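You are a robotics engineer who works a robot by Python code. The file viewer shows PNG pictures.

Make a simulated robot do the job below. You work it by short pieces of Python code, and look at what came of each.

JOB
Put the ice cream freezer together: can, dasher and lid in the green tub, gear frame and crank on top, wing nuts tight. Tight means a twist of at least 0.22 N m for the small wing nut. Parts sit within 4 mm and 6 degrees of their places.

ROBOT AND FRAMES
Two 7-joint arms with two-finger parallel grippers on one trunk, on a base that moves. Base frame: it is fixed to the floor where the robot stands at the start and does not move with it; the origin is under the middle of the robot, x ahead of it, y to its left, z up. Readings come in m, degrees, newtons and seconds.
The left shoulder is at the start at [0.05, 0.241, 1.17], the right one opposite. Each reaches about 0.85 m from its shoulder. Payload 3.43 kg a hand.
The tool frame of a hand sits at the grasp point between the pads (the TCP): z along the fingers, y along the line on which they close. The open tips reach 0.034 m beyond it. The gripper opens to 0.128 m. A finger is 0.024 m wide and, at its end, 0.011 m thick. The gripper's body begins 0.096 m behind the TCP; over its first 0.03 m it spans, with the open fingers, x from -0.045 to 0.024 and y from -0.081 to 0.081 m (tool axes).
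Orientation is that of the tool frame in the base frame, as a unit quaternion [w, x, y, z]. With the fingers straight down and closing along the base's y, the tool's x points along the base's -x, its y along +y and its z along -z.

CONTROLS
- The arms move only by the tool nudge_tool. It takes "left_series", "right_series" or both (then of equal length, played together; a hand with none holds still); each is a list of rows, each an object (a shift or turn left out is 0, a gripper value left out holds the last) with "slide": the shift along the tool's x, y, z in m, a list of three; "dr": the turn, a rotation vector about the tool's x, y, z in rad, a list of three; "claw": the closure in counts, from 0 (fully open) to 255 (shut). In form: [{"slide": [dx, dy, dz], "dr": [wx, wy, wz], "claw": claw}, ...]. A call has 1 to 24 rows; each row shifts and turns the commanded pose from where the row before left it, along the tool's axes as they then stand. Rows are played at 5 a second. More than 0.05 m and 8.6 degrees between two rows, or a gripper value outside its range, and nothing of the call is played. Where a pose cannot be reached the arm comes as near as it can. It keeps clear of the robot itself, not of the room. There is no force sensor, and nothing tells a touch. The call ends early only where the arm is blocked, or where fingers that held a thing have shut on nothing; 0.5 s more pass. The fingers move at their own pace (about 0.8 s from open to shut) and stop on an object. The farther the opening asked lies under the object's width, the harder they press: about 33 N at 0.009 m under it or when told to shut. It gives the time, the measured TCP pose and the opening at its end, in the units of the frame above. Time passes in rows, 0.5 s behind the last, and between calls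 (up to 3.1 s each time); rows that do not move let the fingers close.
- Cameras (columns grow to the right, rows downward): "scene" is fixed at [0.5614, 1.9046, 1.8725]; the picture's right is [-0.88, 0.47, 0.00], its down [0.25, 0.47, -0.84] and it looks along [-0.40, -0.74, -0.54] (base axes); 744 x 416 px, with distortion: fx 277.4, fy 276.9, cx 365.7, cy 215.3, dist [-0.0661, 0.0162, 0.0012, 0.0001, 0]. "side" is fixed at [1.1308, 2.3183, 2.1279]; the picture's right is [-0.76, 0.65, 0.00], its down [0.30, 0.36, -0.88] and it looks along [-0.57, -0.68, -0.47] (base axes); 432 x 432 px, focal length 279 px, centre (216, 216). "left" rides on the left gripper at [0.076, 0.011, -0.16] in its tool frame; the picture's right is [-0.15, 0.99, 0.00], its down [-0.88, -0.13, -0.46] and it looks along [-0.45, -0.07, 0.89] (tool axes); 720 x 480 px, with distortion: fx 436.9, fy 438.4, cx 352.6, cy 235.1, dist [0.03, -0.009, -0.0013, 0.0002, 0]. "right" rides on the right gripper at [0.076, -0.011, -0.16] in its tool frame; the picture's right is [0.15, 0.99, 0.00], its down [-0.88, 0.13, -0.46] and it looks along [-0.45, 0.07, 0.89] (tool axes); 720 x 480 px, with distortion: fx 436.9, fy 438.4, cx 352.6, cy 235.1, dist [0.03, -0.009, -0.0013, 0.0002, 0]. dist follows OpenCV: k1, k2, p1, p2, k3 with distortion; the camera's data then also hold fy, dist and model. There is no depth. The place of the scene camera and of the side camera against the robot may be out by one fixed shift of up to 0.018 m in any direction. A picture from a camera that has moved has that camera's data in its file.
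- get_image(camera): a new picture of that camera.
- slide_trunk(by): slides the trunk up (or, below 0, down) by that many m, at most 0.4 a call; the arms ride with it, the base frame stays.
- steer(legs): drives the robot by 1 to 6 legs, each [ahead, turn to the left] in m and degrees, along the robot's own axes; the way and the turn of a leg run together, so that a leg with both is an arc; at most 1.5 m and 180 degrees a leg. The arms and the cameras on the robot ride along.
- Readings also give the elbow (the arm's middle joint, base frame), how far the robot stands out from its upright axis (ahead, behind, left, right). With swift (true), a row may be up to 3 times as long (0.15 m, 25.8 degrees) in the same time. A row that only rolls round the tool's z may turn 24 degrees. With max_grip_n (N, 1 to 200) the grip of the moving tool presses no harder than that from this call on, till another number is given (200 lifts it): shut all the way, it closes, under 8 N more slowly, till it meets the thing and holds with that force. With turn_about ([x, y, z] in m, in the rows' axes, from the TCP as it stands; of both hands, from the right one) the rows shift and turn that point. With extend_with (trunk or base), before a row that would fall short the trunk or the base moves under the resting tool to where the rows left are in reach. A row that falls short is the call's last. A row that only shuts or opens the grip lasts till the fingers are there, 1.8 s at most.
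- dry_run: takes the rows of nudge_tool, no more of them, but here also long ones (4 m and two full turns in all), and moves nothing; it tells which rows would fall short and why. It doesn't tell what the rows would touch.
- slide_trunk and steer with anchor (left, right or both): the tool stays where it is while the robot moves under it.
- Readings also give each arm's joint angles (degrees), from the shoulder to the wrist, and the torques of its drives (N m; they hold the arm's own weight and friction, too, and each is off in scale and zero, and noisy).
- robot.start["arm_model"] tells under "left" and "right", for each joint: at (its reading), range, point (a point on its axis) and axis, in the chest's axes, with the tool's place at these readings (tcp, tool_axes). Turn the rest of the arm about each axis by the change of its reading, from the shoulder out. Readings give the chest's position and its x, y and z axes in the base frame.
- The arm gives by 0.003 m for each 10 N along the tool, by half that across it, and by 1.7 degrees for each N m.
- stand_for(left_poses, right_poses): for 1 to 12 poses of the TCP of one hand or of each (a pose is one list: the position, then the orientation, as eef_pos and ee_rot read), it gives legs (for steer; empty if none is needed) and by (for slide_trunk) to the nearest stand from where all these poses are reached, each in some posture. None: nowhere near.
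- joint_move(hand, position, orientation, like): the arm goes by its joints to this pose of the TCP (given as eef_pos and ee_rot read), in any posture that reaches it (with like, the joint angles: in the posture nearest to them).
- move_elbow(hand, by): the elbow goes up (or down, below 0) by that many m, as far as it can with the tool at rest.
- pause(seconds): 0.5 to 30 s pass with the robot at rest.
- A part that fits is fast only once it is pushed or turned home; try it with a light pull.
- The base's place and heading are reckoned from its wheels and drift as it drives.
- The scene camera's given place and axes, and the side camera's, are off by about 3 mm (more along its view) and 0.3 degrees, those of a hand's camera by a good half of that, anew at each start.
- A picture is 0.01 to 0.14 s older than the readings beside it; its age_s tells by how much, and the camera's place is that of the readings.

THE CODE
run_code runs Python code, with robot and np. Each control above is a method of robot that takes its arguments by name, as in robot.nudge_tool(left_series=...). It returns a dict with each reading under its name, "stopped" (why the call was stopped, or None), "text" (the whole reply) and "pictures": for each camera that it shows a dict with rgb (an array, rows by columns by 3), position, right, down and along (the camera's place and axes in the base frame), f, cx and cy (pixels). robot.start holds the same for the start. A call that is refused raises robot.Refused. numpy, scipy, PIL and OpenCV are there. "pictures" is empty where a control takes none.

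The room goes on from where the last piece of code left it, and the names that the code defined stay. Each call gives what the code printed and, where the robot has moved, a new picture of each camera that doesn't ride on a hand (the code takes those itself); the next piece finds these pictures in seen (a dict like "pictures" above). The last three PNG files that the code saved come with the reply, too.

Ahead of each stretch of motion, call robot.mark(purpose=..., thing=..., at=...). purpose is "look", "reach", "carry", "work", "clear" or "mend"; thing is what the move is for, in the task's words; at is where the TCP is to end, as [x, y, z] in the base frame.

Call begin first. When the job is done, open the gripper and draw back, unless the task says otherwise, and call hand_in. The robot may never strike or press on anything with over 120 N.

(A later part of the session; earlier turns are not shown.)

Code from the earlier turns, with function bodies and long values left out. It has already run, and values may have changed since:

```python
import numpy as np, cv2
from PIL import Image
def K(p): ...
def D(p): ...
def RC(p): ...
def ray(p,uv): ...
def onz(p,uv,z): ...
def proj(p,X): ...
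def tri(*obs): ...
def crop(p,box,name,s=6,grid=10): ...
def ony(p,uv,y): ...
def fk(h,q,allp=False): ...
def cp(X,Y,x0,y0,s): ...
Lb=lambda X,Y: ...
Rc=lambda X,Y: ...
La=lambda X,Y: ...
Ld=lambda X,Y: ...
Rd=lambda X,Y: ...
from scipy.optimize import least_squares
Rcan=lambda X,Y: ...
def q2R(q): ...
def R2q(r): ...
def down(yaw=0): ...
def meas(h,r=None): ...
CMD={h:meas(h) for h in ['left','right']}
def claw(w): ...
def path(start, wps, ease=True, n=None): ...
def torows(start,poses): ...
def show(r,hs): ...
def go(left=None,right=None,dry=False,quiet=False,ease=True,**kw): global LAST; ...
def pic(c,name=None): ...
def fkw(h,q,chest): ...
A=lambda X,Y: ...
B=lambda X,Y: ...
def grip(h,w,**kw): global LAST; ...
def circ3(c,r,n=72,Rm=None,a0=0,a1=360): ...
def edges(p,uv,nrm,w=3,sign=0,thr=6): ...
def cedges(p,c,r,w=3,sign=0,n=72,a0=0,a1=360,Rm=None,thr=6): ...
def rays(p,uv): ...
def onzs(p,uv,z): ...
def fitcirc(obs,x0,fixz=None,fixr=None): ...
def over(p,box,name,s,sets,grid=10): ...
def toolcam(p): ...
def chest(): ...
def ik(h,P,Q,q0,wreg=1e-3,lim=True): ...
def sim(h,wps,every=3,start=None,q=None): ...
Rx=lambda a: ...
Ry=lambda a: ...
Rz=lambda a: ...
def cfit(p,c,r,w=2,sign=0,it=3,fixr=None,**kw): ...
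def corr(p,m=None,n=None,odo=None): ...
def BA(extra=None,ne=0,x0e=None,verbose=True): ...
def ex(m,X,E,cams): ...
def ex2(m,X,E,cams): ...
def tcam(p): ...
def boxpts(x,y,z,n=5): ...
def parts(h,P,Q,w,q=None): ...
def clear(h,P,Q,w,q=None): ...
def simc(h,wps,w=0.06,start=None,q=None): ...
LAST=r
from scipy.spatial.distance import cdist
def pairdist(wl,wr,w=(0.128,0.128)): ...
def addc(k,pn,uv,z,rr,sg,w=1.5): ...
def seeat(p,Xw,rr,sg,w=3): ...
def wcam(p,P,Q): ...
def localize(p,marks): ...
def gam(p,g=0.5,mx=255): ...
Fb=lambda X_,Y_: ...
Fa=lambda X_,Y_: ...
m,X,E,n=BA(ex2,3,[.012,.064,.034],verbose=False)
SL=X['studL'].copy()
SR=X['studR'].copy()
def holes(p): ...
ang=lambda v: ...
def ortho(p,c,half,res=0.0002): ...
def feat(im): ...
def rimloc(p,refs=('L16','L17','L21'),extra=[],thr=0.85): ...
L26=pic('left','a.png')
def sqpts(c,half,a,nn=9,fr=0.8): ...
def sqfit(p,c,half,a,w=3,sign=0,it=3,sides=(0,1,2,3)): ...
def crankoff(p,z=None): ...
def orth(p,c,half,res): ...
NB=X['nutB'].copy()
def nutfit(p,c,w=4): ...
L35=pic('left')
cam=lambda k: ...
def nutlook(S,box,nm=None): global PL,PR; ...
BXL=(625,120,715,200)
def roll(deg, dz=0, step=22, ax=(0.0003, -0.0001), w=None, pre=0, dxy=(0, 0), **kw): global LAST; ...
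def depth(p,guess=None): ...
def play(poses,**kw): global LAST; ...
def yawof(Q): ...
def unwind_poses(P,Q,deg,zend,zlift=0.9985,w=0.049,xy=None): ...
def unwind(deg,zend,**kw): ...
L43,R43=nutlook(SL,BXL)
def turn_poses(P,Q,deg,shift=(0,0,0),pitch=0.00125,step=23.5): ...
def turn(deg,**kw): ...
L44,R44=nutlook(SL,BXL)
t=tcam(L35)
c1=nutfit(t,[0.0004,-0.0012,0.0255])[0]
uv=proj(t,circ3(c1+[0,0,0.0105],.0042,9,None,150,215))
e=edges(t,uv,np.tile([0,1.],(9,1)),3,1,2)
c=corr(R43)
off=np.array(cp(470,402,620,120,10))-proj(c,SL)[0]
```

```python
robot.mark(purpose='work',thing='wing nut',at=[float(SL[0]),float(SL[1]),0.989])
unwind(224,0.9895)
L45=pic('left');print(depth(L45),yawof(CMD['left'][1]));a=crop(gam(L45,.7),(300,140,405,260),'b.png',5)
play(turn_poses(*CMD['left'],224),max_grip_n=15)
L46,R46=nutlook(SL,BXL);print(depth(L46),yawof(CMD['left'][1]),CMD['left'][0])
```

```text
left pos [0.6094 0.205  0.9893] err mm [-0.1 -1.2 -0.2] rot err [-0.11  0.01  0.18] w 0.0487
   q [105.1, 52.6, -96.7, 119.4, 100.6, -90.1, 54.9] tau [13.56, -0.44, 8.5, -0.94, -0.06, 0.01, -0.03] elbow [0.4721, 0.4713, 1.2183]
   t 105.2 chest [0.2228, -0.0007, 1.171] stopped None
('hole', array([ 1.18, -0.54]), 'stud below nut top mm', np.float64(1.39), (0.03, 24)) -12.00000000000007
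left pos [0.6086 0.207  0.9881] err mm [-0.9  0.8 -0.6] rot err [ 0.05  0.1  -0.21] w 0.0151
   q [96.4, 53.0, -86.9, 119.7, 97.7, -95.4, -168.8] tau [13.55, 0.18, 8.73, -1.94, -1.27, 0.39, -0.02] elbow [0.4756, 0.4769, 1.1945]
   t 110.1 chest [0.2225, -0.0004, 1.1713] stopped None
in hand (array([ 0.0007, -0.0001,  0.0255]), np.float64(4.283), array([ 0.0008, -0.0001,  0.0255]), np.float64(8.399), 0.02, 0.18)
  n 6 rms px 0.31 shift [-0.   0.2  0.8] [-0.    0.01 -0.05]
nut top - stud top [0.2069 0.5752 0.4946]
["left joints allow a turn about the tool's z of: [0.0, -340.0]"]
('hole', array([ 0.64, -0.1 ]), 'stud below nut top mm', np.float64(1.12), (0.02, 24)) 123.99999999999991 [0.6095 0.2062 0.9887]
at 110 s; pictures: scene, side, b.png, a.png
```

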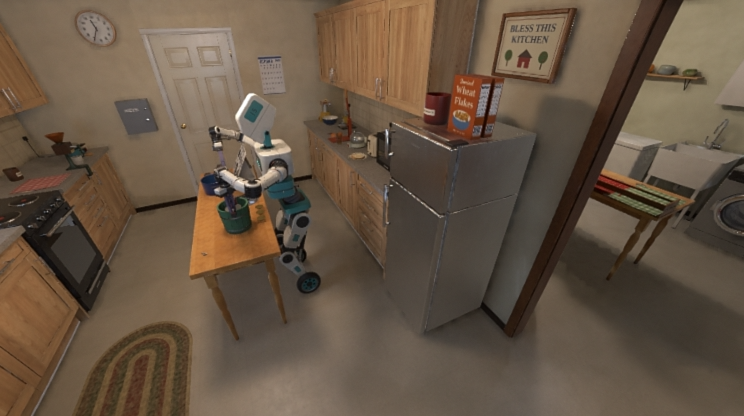

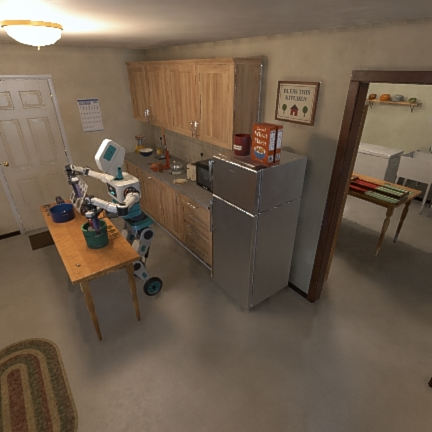

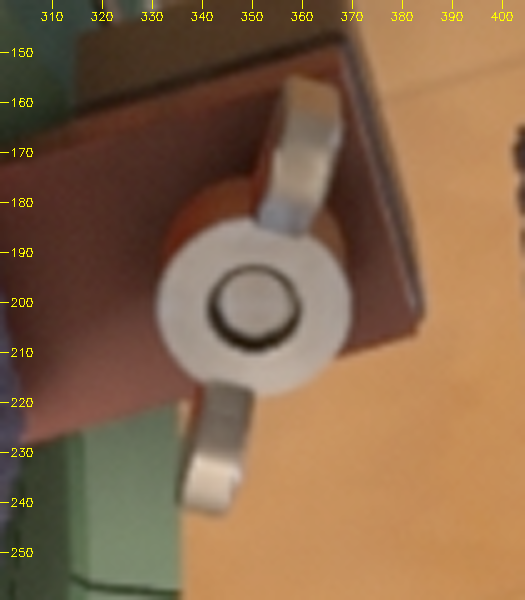

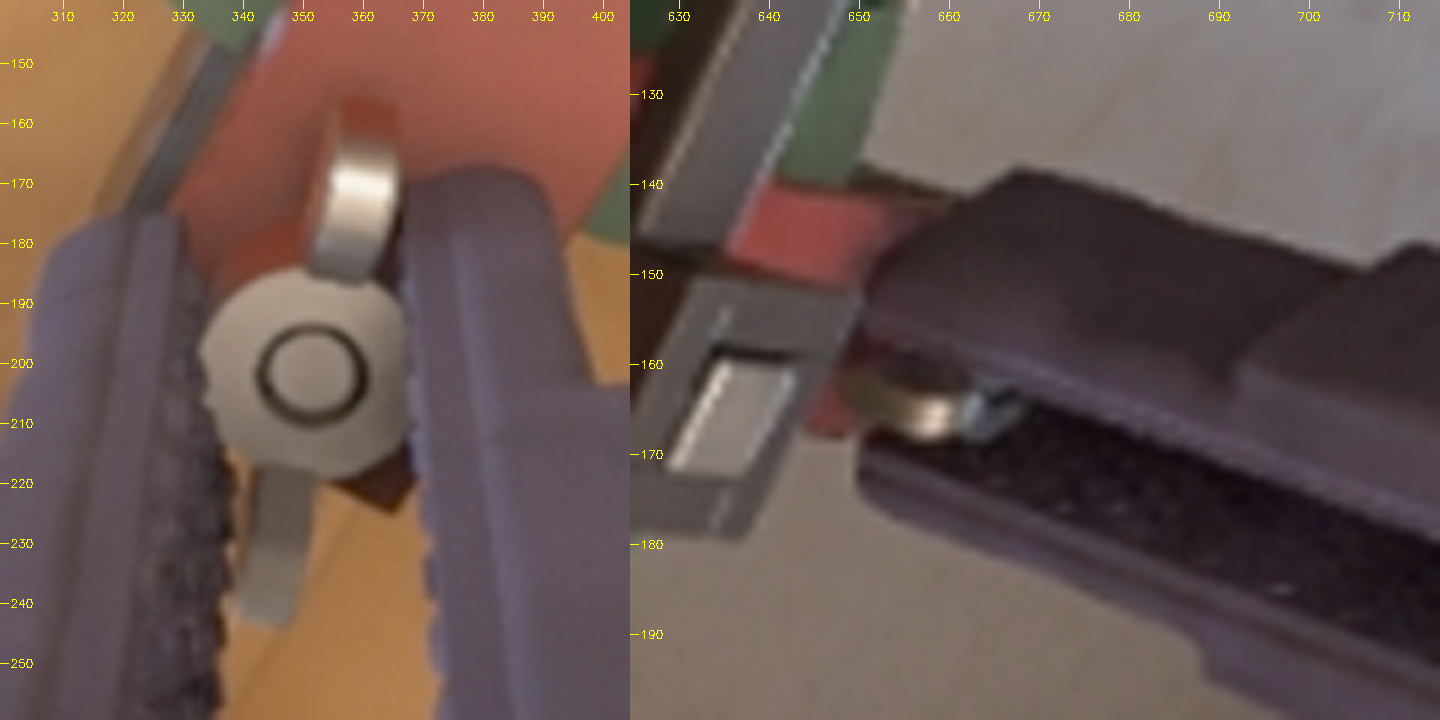

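```python
robot.mark(purpose='work',thing='wing nut',at=[float(SL[0]),float(SL[1]),0.988])
unwind(337,0.9888,xy=(0.6089,0.2061))
L47=pic('left');print(depth(L47),yawof(CMD['left'][1]));R47=pic('right')
def sideview(p,S,box,nm,s=14):
    c=corr(p);u=seeat(c,X['disc'],0.052,-1)
    over(gam(c,.8),box,nm,s,[circ3([*S[:2],0.950],.0085,40)])
sideview(R47,SL,(635,135,695,185),'b.png')
turn(337)
L48,R48=nutlook(SL,BXL);print(depth(L48),yawof(CMD['left'][1]),CMD['left'][0])
```

```text
left pos [0.6082 0.2061 0.989 ] err mm [-0.7  0.   0.2] rot err [ 0.41 -0.04  0.28] w 0.0494
   q [111.7, 51.6, -104.7, 119.8, 102.7, -86.0, 167.6] tau [14.58, -0.74, 8.05, -1.16, -0.1, 0.02, -0.03] elbow [0.4693, 0.4705, 1.2443]
   t 114.4 chest [0.223, -0.0003, 1.1712] stopped None
('hole', array([-0.45, -0.32]), 'stud below nut top mm', np.float64(0.63), (0.02, 24)) 100.99999999999987
left pos [0.608  0.2067 0.9879] err mm [-0.9  0.6  0.3] rot err [ 0.36 -0.06  0.21] w 0.0152
   q [98.4, 53.0, -89.4, 120.1, 97.9, -94.0, -168.2] tau [14.27, -0.17, 8.82, -0.49, -0.08, 0.14, 0.08] elbow [0.4765, 0.4741, 1.1981]
   t 120.2 chest [0.2237, -0.0006, 1.1713] stopped None
in hand (array([ 0.    , -0.0002,  0.0255]), np.float64(4.315), array([ 0.0003, -0.0001,  0.0255]), np.float64(8.384), 0.03, 0.17)
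  n 7 rms px 1.53 shift [ 0.7 -0.1 -0.6] [ 0.02 -0.02 -0.01]
nut top - stud top [ 0.4581  0.1234 -1.0984]
["left joints allow a turn about the tool's z of: [0.0, -340.0]"]
('hole', array([-0.11, -0.2 ]), 'stud below nut top mm', np.float64(-0.08), (0.02, 24)) 123.99999999999987 [0.6089 0.2061 0.9876]
at 120 s; pictures: scene, side, b.png, a.png
```

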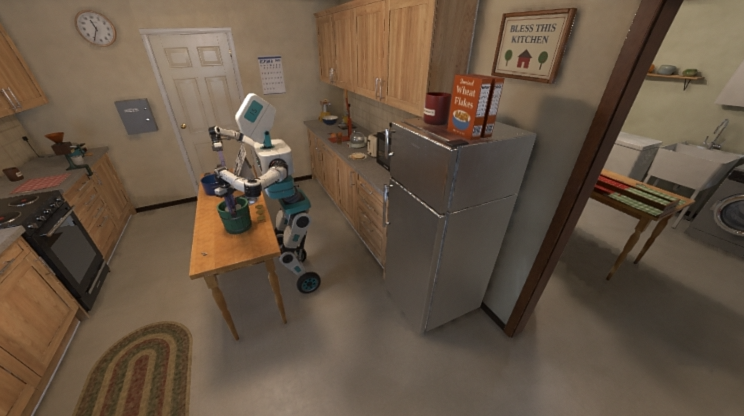

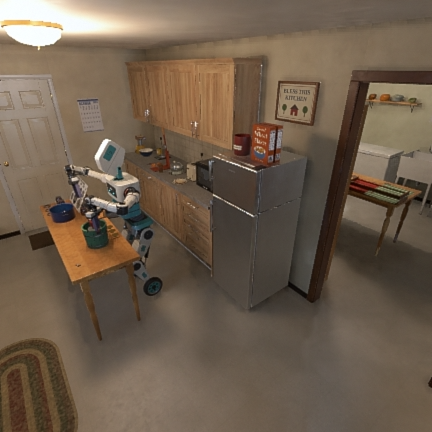

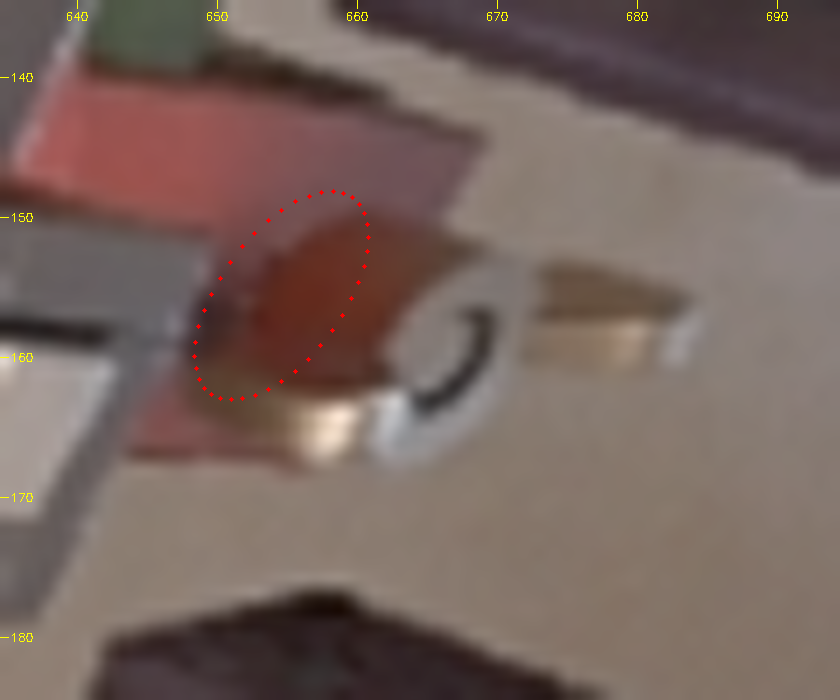

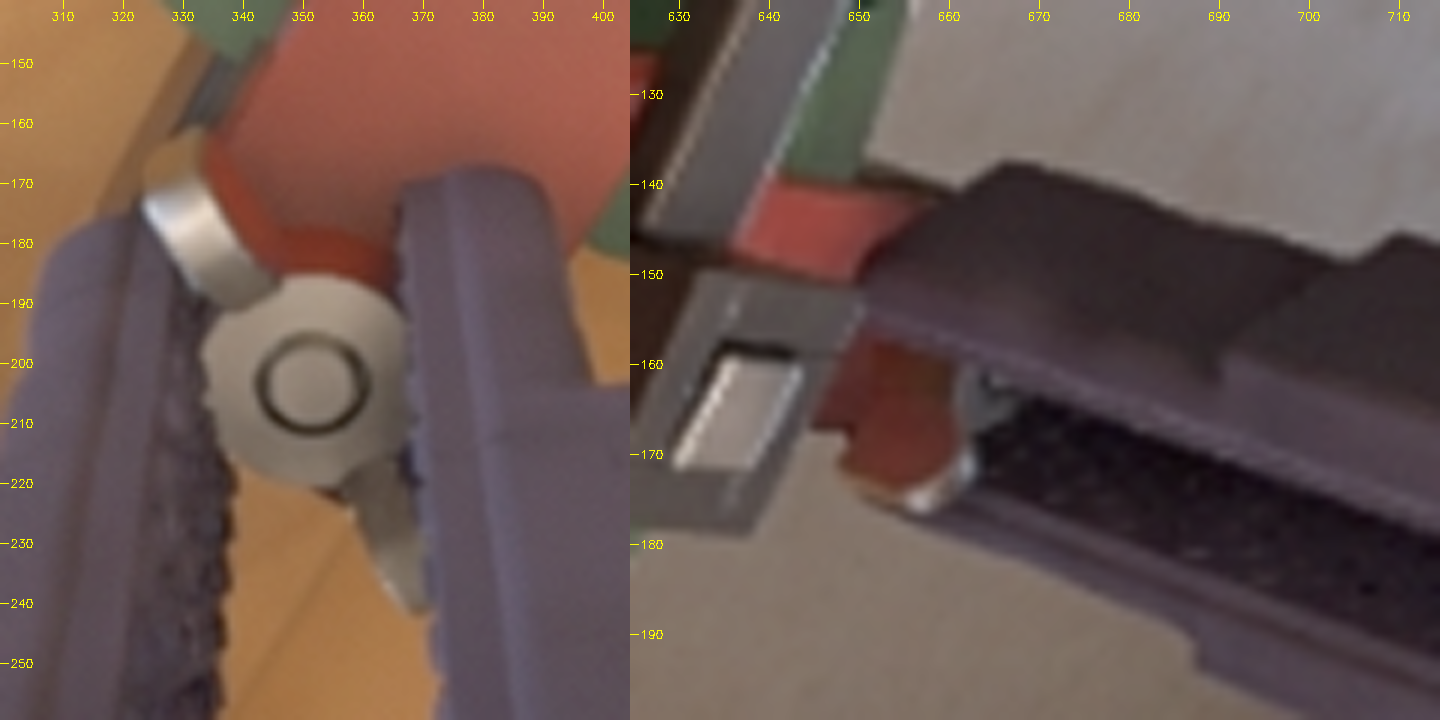

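```python
robot.mark(purpose='work',thing='wing nut',at=[float(SL[0]),float(SL[1]),0.987])
unwind(224,0.9878)
L49=pic('left');print(depth(L49),yawof(CMD['left'][1]));R49=pic('right')
sideview(R49,SL,(635,135,695,185),'b.png',12);a=np.array(Image.open('b.png'));b=crop(gam(L49,.7),(300,140,405,260),'b.png',5);c=crop(gam(L47,.7),(300,140,405,260),'b.png',5);Image.fromarray(np.hstack([a,b,c])).save('b.png')
turn(224)
L50,R50=nutlook(SL,BXL);print(depth(L50),yawof(CMD['left'][1]),CMD['left'][0])
```

```text
left pos [0.6098 0.2063 0.9868] err mm [ 0.9  0.2 -1. ] rot err [ 0.2  -0.25  0.07] w 0.049
   q [107.2, 52.4, -99.6, 119.8, 100.8, -88.6, 54.8] tau [13.27, -1.26, 8.33, -1.64, -0.12, 0.0, -0.03] elbow [0.4705, 0.4746, 1.2288]
   t 123.5 chest [0.2235, -0.0005, 1.1712] stopped None
('hole', array([ 0.37, -1.24]), 'stud below nut top mm', np.float64(-0.01), (0.02, 24)) -12.00000000000015
left pos [0.6087 0.2051 0.9876] err mm [-0.2 -1.   0.6] rot err [-0.05  0.16 -0.1 ] w 0.0155
   q [98.6, 52.9, -89.6, 119.6, 98.3, -93.8, -168.7] tau [13.38, -0.35, 8.06, -1.86, -1.0, -0.03, -0.04] elbow [0.4755, 0.4756, 1.1977]
   t 128.4 chest [0.2221, -0.0006, 1.17] stopped None
in hand (array([-0.0001, -0.0001,  0.0255]), np.float64(4.354), array([ 0.0001, -0.0001,  0.0255]), np.float64(8.456), 0.03, 0.16)
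  n 6 rms px 0.24 shift [ 0.4  1.4 -0.1] [ 0.01  0.   -0.04]
nut top - stud top [ 0.7627 -0.2004 -0.8674]
["left joints allow a turn about the tool's z of: [0.0, -340.0]"]
('hole', array([-0.27, -0.04]), 'stud below nut top mm', np.float64(0.58), (0.03, 23)) 123.99999999999987 [0.6089 0.2061 0.987 ]
at 128 s; pictures: scene, side, b.png, a.png
```

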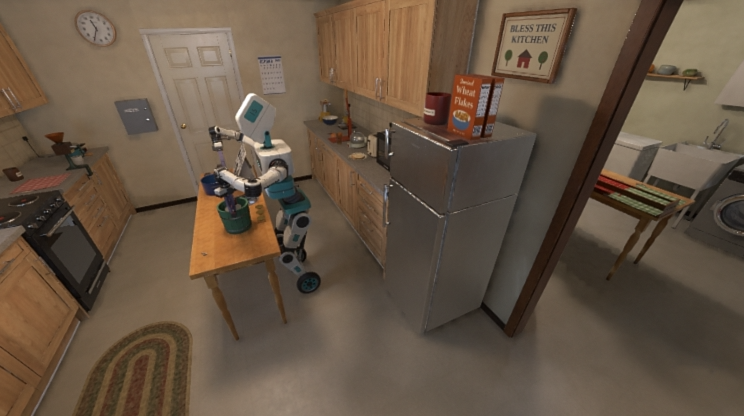

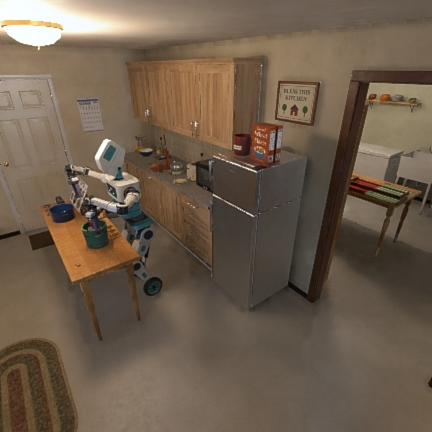

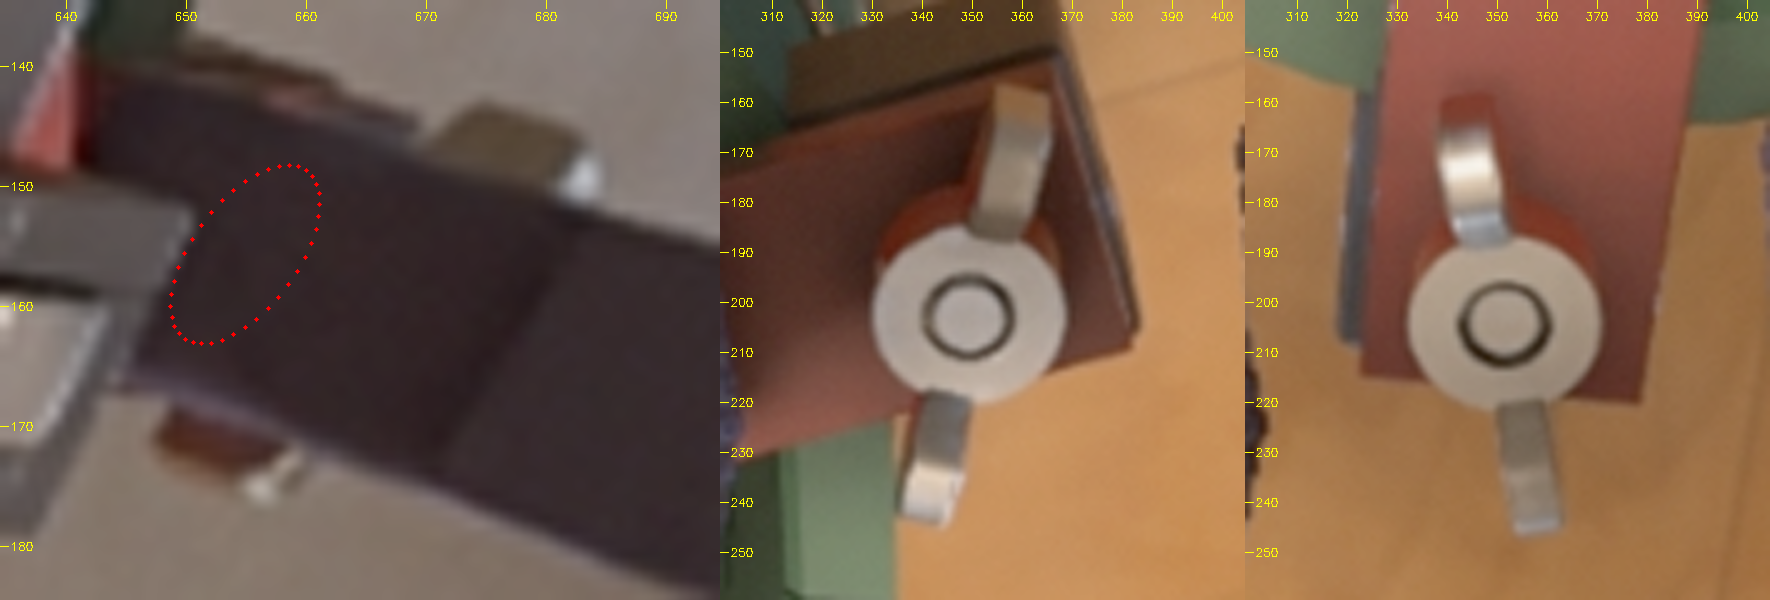

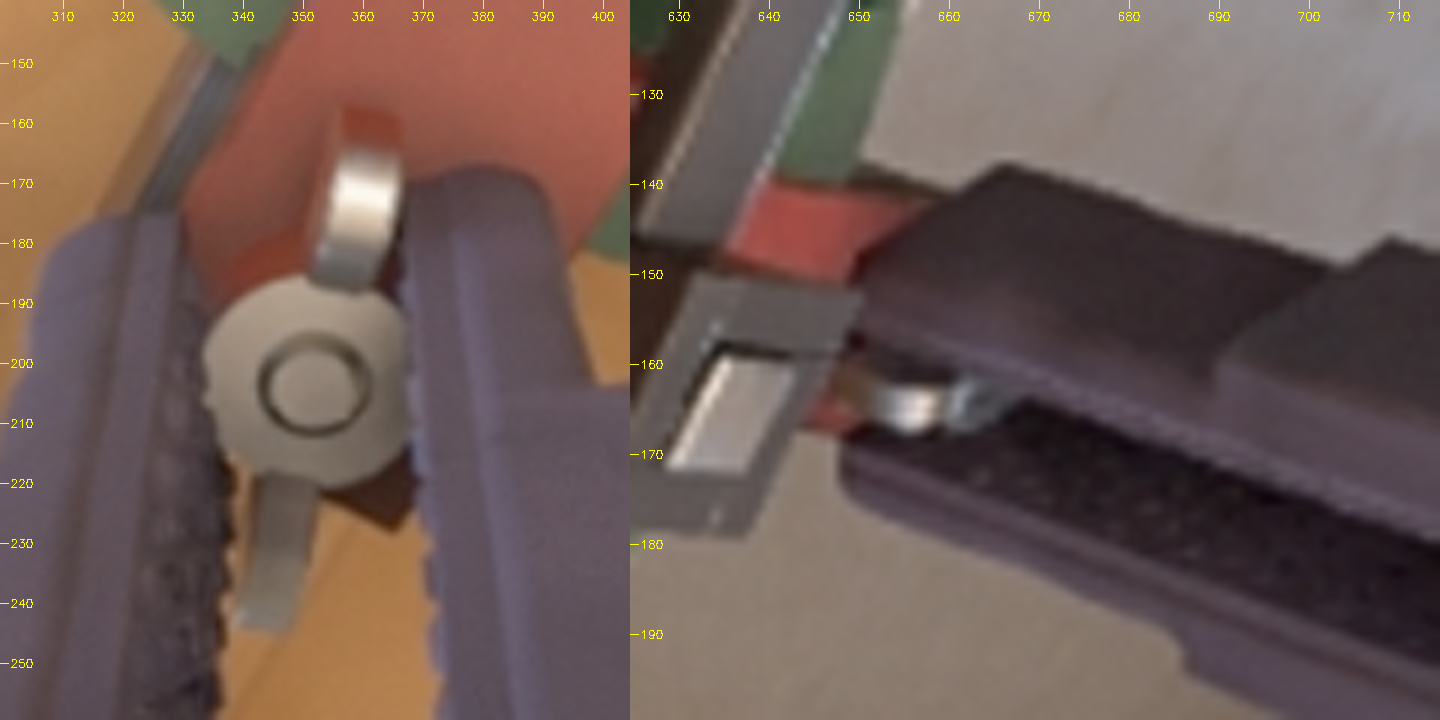

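```python
robot.mark(purpose='work',thing='wing nut',at=[float(SL[0]),float(SL[1]),0.987])
unwind(337,0.9874,xy=(0.6088,0.2059))
L51=pic('left');print(depth(L51),yawof(CMD['left'][1]));R51=pic('right')
sideview(R51,SL,(635,135,695,185),'b.png',12);a=np.array(Image.open('b.png'));b=crop(gam(L51,.7),(300,140,405,260),'b.png',5);Image.fromarray(np.hstack([a,b])).save('b.png')
P,Q=CMD['left'];play([(P,Q,0.0)]+turn_poses(P,Q,120,step=20))
L52,R52=nutlook(SL,BXL);print(yawof(CMD['left'][1]),CMD['left'][0])
```

```text
left pos [0.6089 0.2049 0.9873] err mm [ 0.1 -1.  -0.1] rot err [-0.06 -0.25  0.28] w 0.0496
   q [114.8, 51.3, -108.5, 119.8, 103.6, -83.5, 167.0] tau [13.4, -1.9, 8.19, -1.46, -0.11, 0.0, 0.05] elbow [0.466, 0.4677, 1.2515]
   t 132.6 chest [0.2226, -0.0003, 1.1704] stopped None
('hole', array([-0.94,  0.97]), 'stud below nut top mm', np.float64(-0.27), (0.02, 24)) 100.9999999999998
left pos [0.6126 0.2043 0.9867] err mm [ 3.8 -1.6 -0.3] rot err [-0.08 -0.45  2.2 ] w 0.026
   q [108.8, 52.2, -101.5, 119.4, 101.3, -87.2, 49.2] tau [11.68, -2.06, 6.88, 1.52, 0.65, -0.88, -1.17] elbow [0.4698, 0.4716, 1.2344]
   t 136.8 chest [0.2227, -0.0009, 1.1706] stopped None
in hand (array([-0.0011,  0.0004,  0.0255]), np.float64(4.308), array([-0.0009,  0.0003,  0.0255]), np.float64(8.551), 0.03, 0.07)
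  n 4 rms px 0.13 shift [-3.4 -1.5  0.1] [-0.    0.01  0.  ]
nut top - stud top [ 0.1553 -3.9047 -1.6559]
["left joints allow a turn about the tool's z of: [220.0, -130.0]"]
-19.0000000000002 [0.6088 0.2059 0.987 ]
at 137 s; pictures: scene, side, b.png, a.png
```

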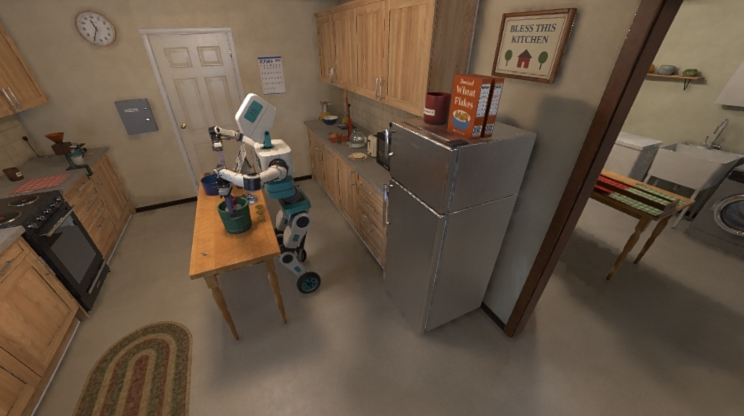

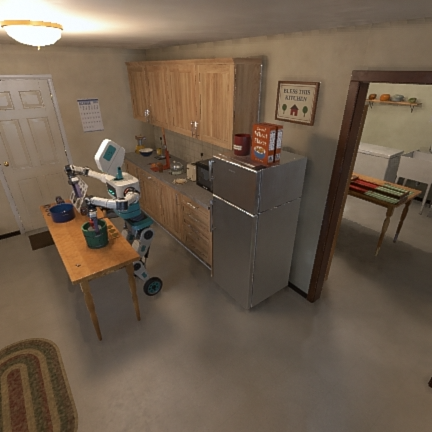

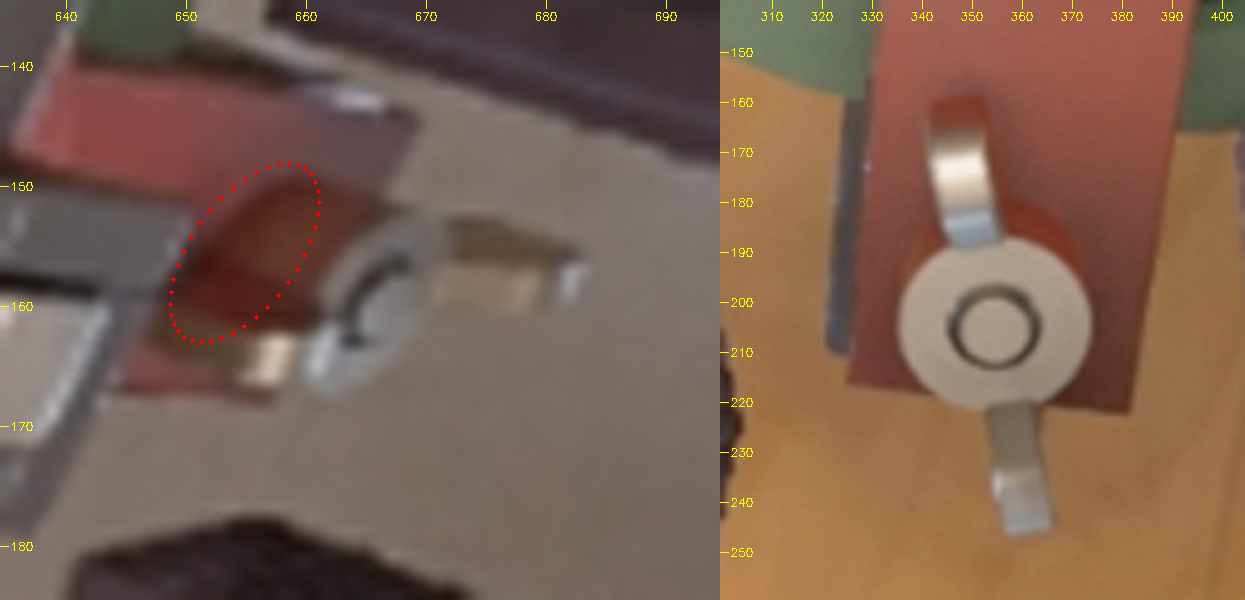

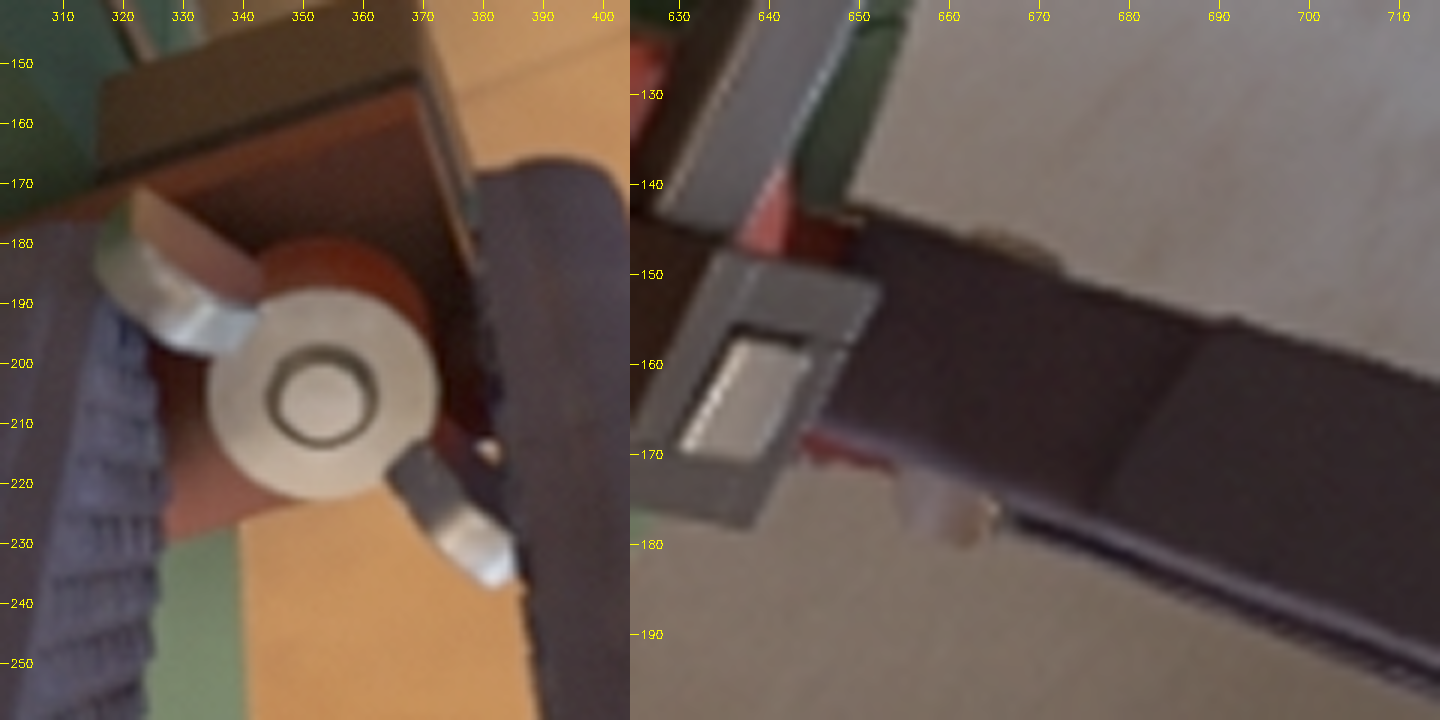

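```python
robot.mark(purpose='clear',thing='wing nut',at=[0.62,0.21,1.04])
P,Q=CMD['left'];play([(P,Q,0.045)],max_grip_n=200)
L53=pic('left','a.png');R53=pic('right','b.png')
c=wcam(L53,*L53['tcp']);print(nutfit(c,[*SL[:2],0.9617],6))
```

```text
left pos [0.6097 0.2059 0.987 ] err mm [0.9 0.  0. ] rot err [ 0.09 -0.13 -0.  ] w 0.0449
   q [108.7, 52.2, -101.4, 119.6, 101.6, -87.5, 47.3] tau [12.36, -0.9, 7.64, -1.33, 0.15, -0.05, -0.03] elbow [0.472, 0.4745, 1.2333]
   t 137.4 chest [0.2222, -0.0006, 1.1706] stopped None
(array([0.6069, 0.206 , 0.9617]), np.float64(4.691), array([0.607 , 0.2059, 0.9617]), np.float64(8.778), 0.1, 0.21)
at 137 s; pictures: scene, side, a.png, b.png
```

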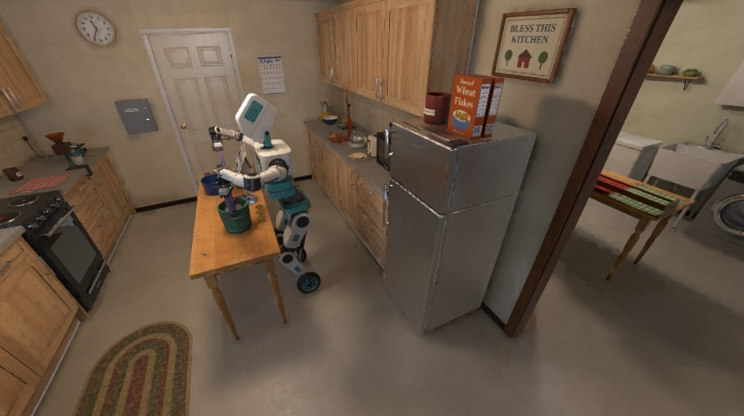

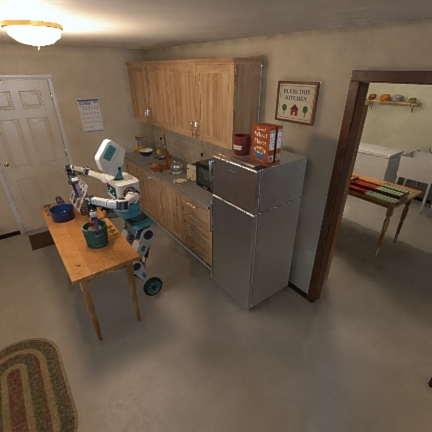

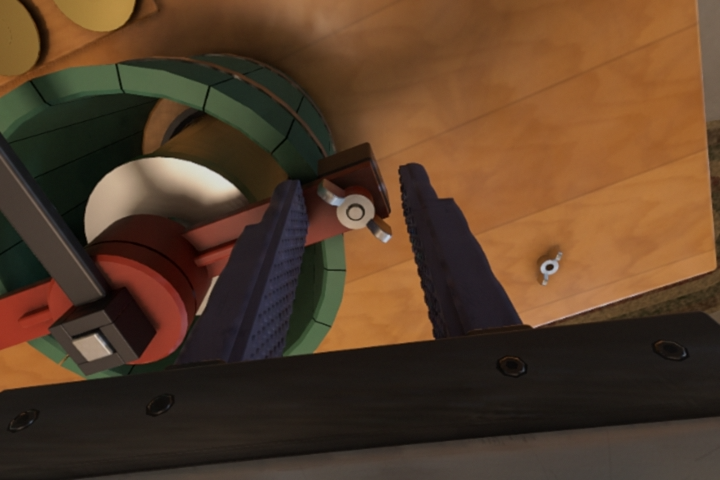

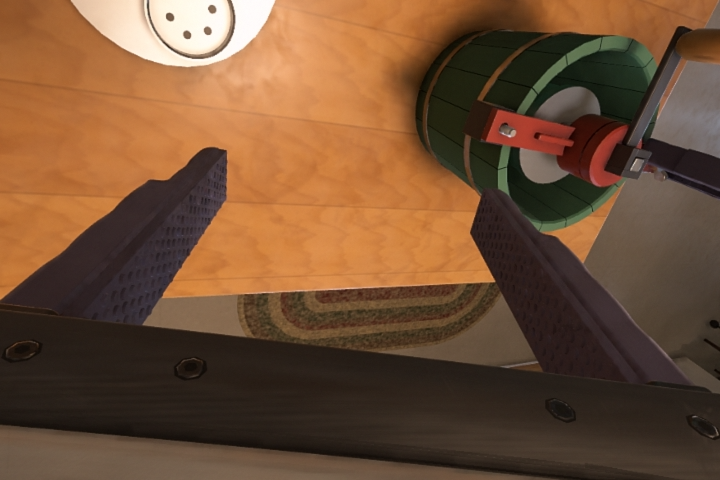

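```python
wp=[dict(p=[0.612,0.207,1.03],b=0.015),dict(p=[0.80,0.30,0.98],R=down(-38.5),b=0.07,w=0.036),dict(p=[NB[0]-.002,NB[1],0.86],b=0.02),dict(p=[NB[0],NB[1],0.818])]
simc('left',wp+[dict(p=[NB[0],NB[1],0.795])],0.045);r=go(left=wp+[dict(p=[NB[0],NB[1],0.795])],dry=True)
if 'every row is in reach' in r['text']:
    robot.mark(purpose='reach',thing='wing nut',at=[float(NB[0]),float(NB[1]),0.795])
    go(left=wp)
    L54=pic('left','a.png');R54=pic('right');crop(gam(R54,.8),(460,70,720,230),'b.png',5)
    c=wcam(L54,*L54['tcp']);print(nutfit(c,NB,6),nutfit(corr(L54),NB,6))
    c=corr(R54);print(seeat(c,onz(c,(511,132),0.963),.0031,-1,1.5))
```

```text
{'body': (0.074, 'knob', 0), 'cam': (0.144, 'knob', 0), 'fing': (0.002, 'table', 12), 'wrist': (0.139, 'knob', 0), 'fore': (0.141, 'blkL', 12)} 
  q end [  81.   28. -104.   43.   98.  -72.  -23.] min [  81.   28. -104.   43.   98.  -92.  -23.] max [112.  52. -99. 119. 106. -72.  47.]
13 rows: every row is in reach
left pos [0.8336 0.3093 0.8173] err mm [ 0.3 -2.7 -0.7] rot err [ 0.25  0.03 -0.04] w 0.0356
   q [83.9, 29.4, -104.2, 46.7, 97.8, -73.9, -21.4] tau [22.33, 1.07, 5.94, -0.67, -0.11, 0.0, 0.05] elbow [0.5503, 0.3752, 1.1331]
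   t 140.4 chest [0.2237, -0.0001, 1.1674] stopped None
(array([0.8329, 0.3112, 0.7692]), np.float64(4.163), array([0.8329, 0.3113, 0.7692]), np.float64(8.541), 0.03, 0.07) (array([0.8342, 0.3106, 0.7692]), np.float64(4.175), array([0.8342, 0.3107, 0.7692]), np.float64(8.566), 0.03, 0.07)
(array([ 0.5888, -0.0161,  0.963 ]), np.float64(0.003), 0.05, 33)
at 140 s; pictures: scene, side, a.png, b.png
```

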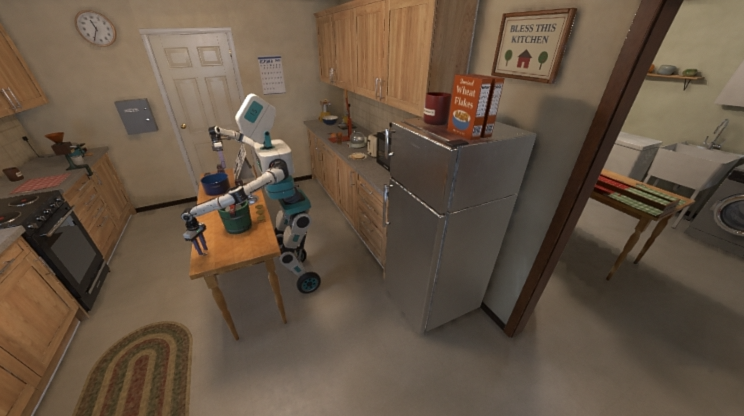

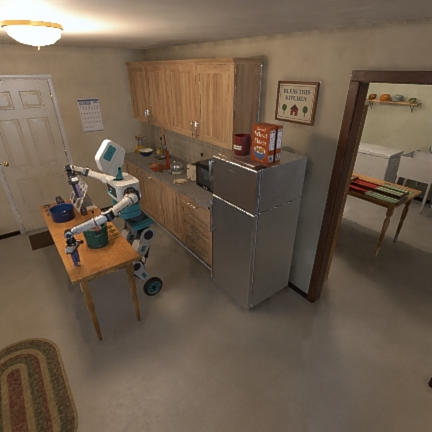

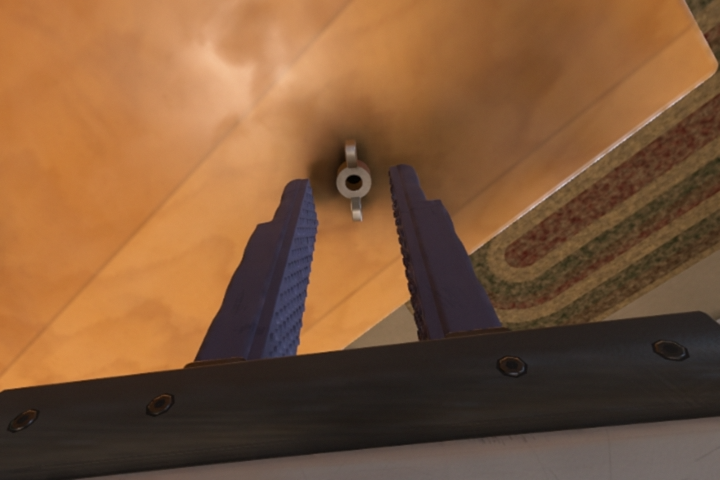

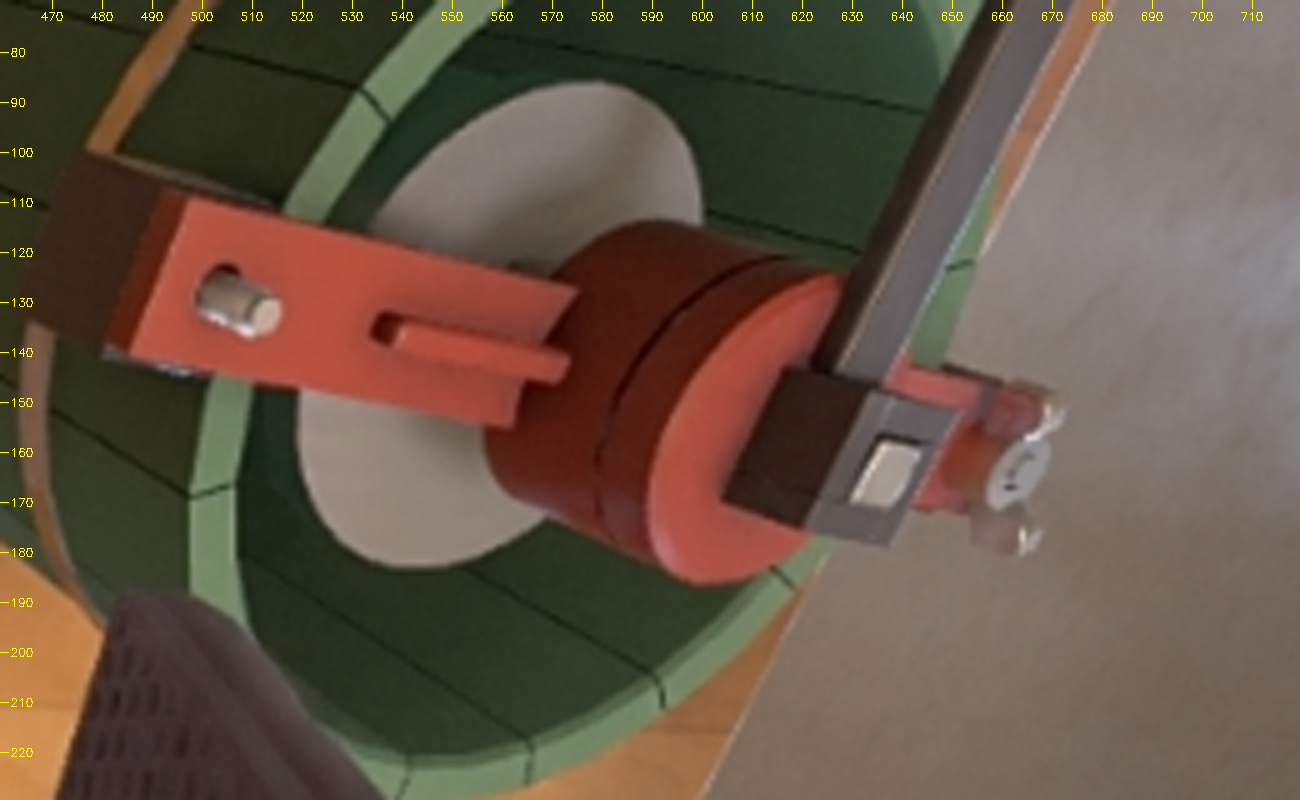

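```python
c=wcam(L54,*L54['tcp']);print(ang(onz(c,(357,216),0.778)-onz(c,(350.5,153),0.778)))
robot.mark(purpose='reach',thing='wing nut',at=[float(NB[0]),float(NB[1]),0.795])
c0=CMD['left'][0]+[-0.0007,0.0015,0]
go(left=[dict(p=[c0[0],c0[1],0.7955],R=down(-25),v=0.01)])
L55=pic('left');print(nutfit(tcam(L55),[0,0,0.0255]))
grip('left',0.0)
L56=pic('left');print(nutfit(tcam(L56),[0,0,0.0255]))
a=crop(gam(L55,.7),(300,140,405,260),'b.png',6);b=crop(gam(L56,.7),(300,140,405,260),'b.png',6);Image.fromarray(np.hstack([a,b])).save('b.png')
```

```text
-41.3325234089909
left pos [0.8316 0.3126 0.7951] err mm [-1.  -0.9 -0.4] rot err [ 0.36  0.04 -0.07] w 0.0356
   q [81.4, 28.8, -103.8, 44.9, 97.2, -72.2, -8.9] tau [21.78, 0.91, 6.02, -0.97, -0.08, -0.04, 0.09] elbow [0.5527, 0.3683, 1.1221]
   t 141.5 chest [0.2238, -0.0001, 1.1674] stopped None
(array([-0.0018, -0.0006,  0.0255]), np.float64(4.188), array([-0.0017, -0.0006,  0.0255]), np.float64(8.559), 0.02, 0.04)
left pos [0.8315 0.3129 0.7952] err mm [-1.1 -0.6 -0.3] rot err [ 0.2  -0.16 -0.07] w 0.0151
   q [81.4, 29.2, -103.8, 45.4, 97.1, -71.9, -8.6] tau [21.59, 0.35, 6.08, -1.31, -0.05, -0.08, 0.01] elbow [0.5519, 0.3718, 1.1202]
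   t 142.3 chest [0.2238, 0.0, 1.1674] stopped None
(array([-0.0016, -0.0001,  0.0255]), np.float64(4.199), array([-0.0015, -0.0002,  0.0255]), np.float64(8.354), 0.03, 0.16)
at 142 s; pictures: scene, side, b.png
```

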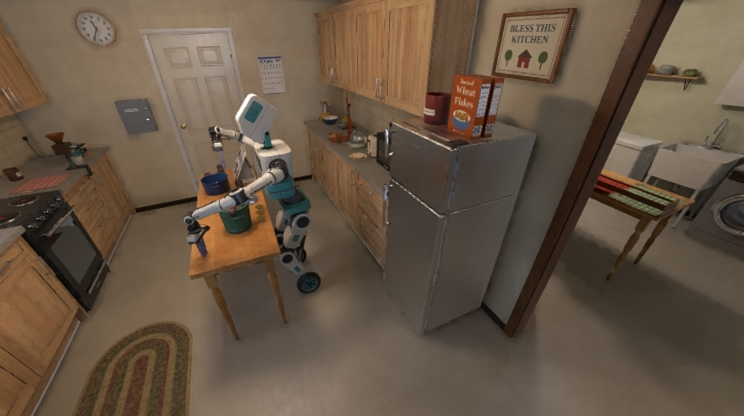

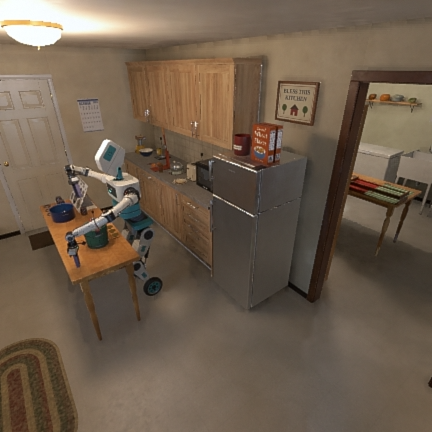

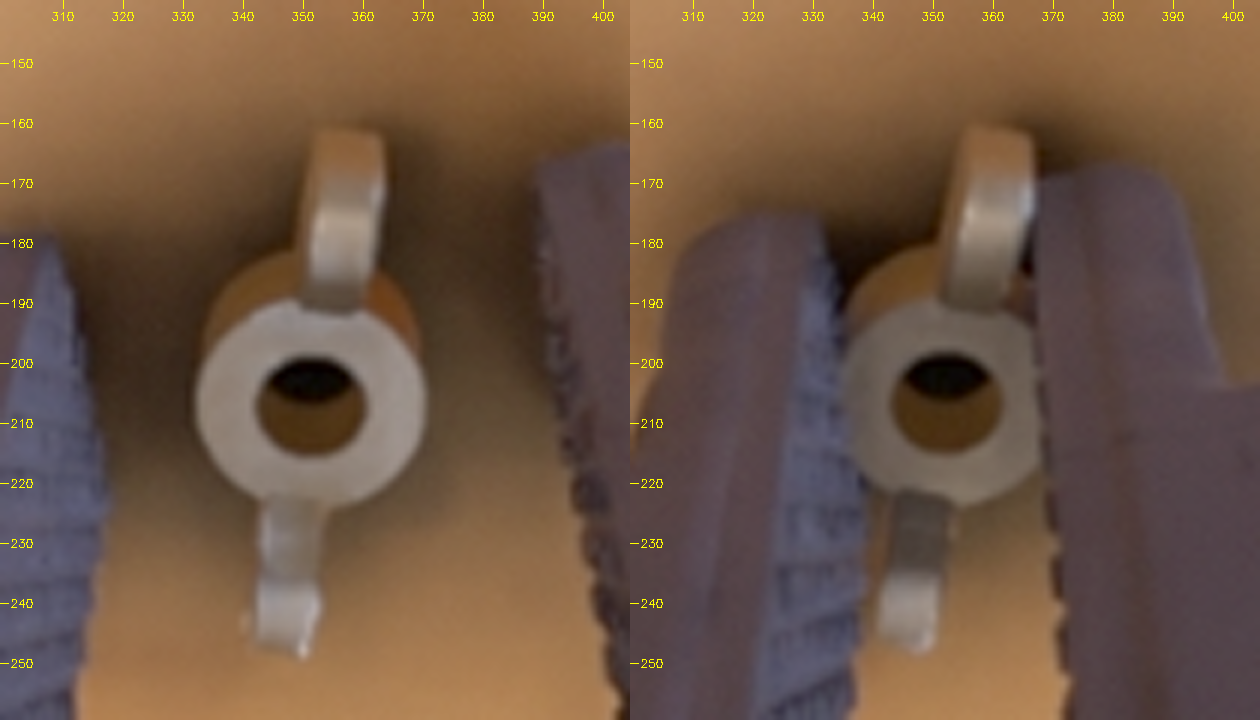

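```python
nutt=np.array([-0.0015,-0.00015,0.0253])
SR2=np.array([0.5886,-0.0168,0.963])
q,e=ik('left',np.array([*SR2[:2],1.0]),down(80),np.array([108,12,-97,100,105,-88,160.]));print(q,e)
yw=80+165-q[6];Q=down(yw);tp=SR2-Q.apply(nutt);print(yw)
wp=[dict(p=[0.815,0.28,0.95],R=down(0),b=0.06),dict(p=[0.70,0.06,1.035],R=down(55),b=0.06),dict(p=[tp[0]+.004,tp[1]+.002,1.022],R=Q,b=0.012),dict(p=[tp[0],tp[1],1.005],v=0.012)]
simc('left',wp,0.017);r=go(left=wp,dry=True)
r2=go(left=wp+[dict(p=[tp[0],tp[1],0.99],R=down(yw-110)),dict(R=down(yw-220)),dict(R=down(yw-333))],dry=True)
print(min(cdist(u,v).min()-r1-r2_ for a in range(0,360,15) for u,r1 in parts('left',np.array([tp[0],tp[1],0.99]),down(a),0.05).values() for v,r2_ in parts('right',*CMD['right'],0.115).values()))
if 'every row is in reach' in r['text'] and 'every row is in reach' in r2['text']:
    robot.mark(purpose='carry',thing='wing nut',at=[float(tp[0]),float(tp[1]),0.992])
    go(left=wp);print([l for l in LAST['text'].split('\n') if 'allow' in l])
    L57=pic('left','a.png');R57=pic('right');crop(gam(R57,.8),(475,95,575,175),'b.png',10);crop(gam(L57,.7),(290,110,415,260),'c.png',7)
    print(nutfit(tcam(L57),nutt))
```

```text
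[107.7117  11.6127 -95.492  102.8834 106.5628 -84.4966 169.9211] 2.631658707878281e-07
75.07889439421322
{'body': (0.063, 'knob', 17), 'cam': (0.142, 'blkL', 1), 'fing': (0.007, 'studR', 17), 'wrist': (0.134, 'knob', 17), 'fore': (0.153, 'blkL', 0)} 
  q end [ 114.   11. -101.  103.  112.  -79.  163.] min [  84.   11. -104.   49.   97.  -88.   -4.] max [ 115.   35. -100.  103.  114.  -74.  163.]
18 rows: every row is in reach
62 rows: every row is in reach
0.030440165192016776
left pos [ 0.5876 -0.0213  1.002 ] err mm [-0.5 -3.1 -3. ] rot err [ 0.07 -0.09 -0.19] w 0.0151
   q [113.9, 10.0, -101.7, 102.3, 111.8, -78.5, 162.9] tau [15.64, 2.26, 8.59, -2.8, 0.01, -0.04, 0.01] elbow [0.557, 0.2723, 1.2893]
   t 146.3 chest [0.2237, -0.0008, 1.17] stopped None
["left joints allow a turn about the tool's z of: [340.0, -40.0]"]
(array([-0.0014, -0.0001,  0.0253]), np.float64(4.251), array([-0.0014, -0.0001,  0.0253]), np.float64(8.323), 0.03, 0.2)
at 146 s; pictures: scene, side, a.png, b.png, c.png
```

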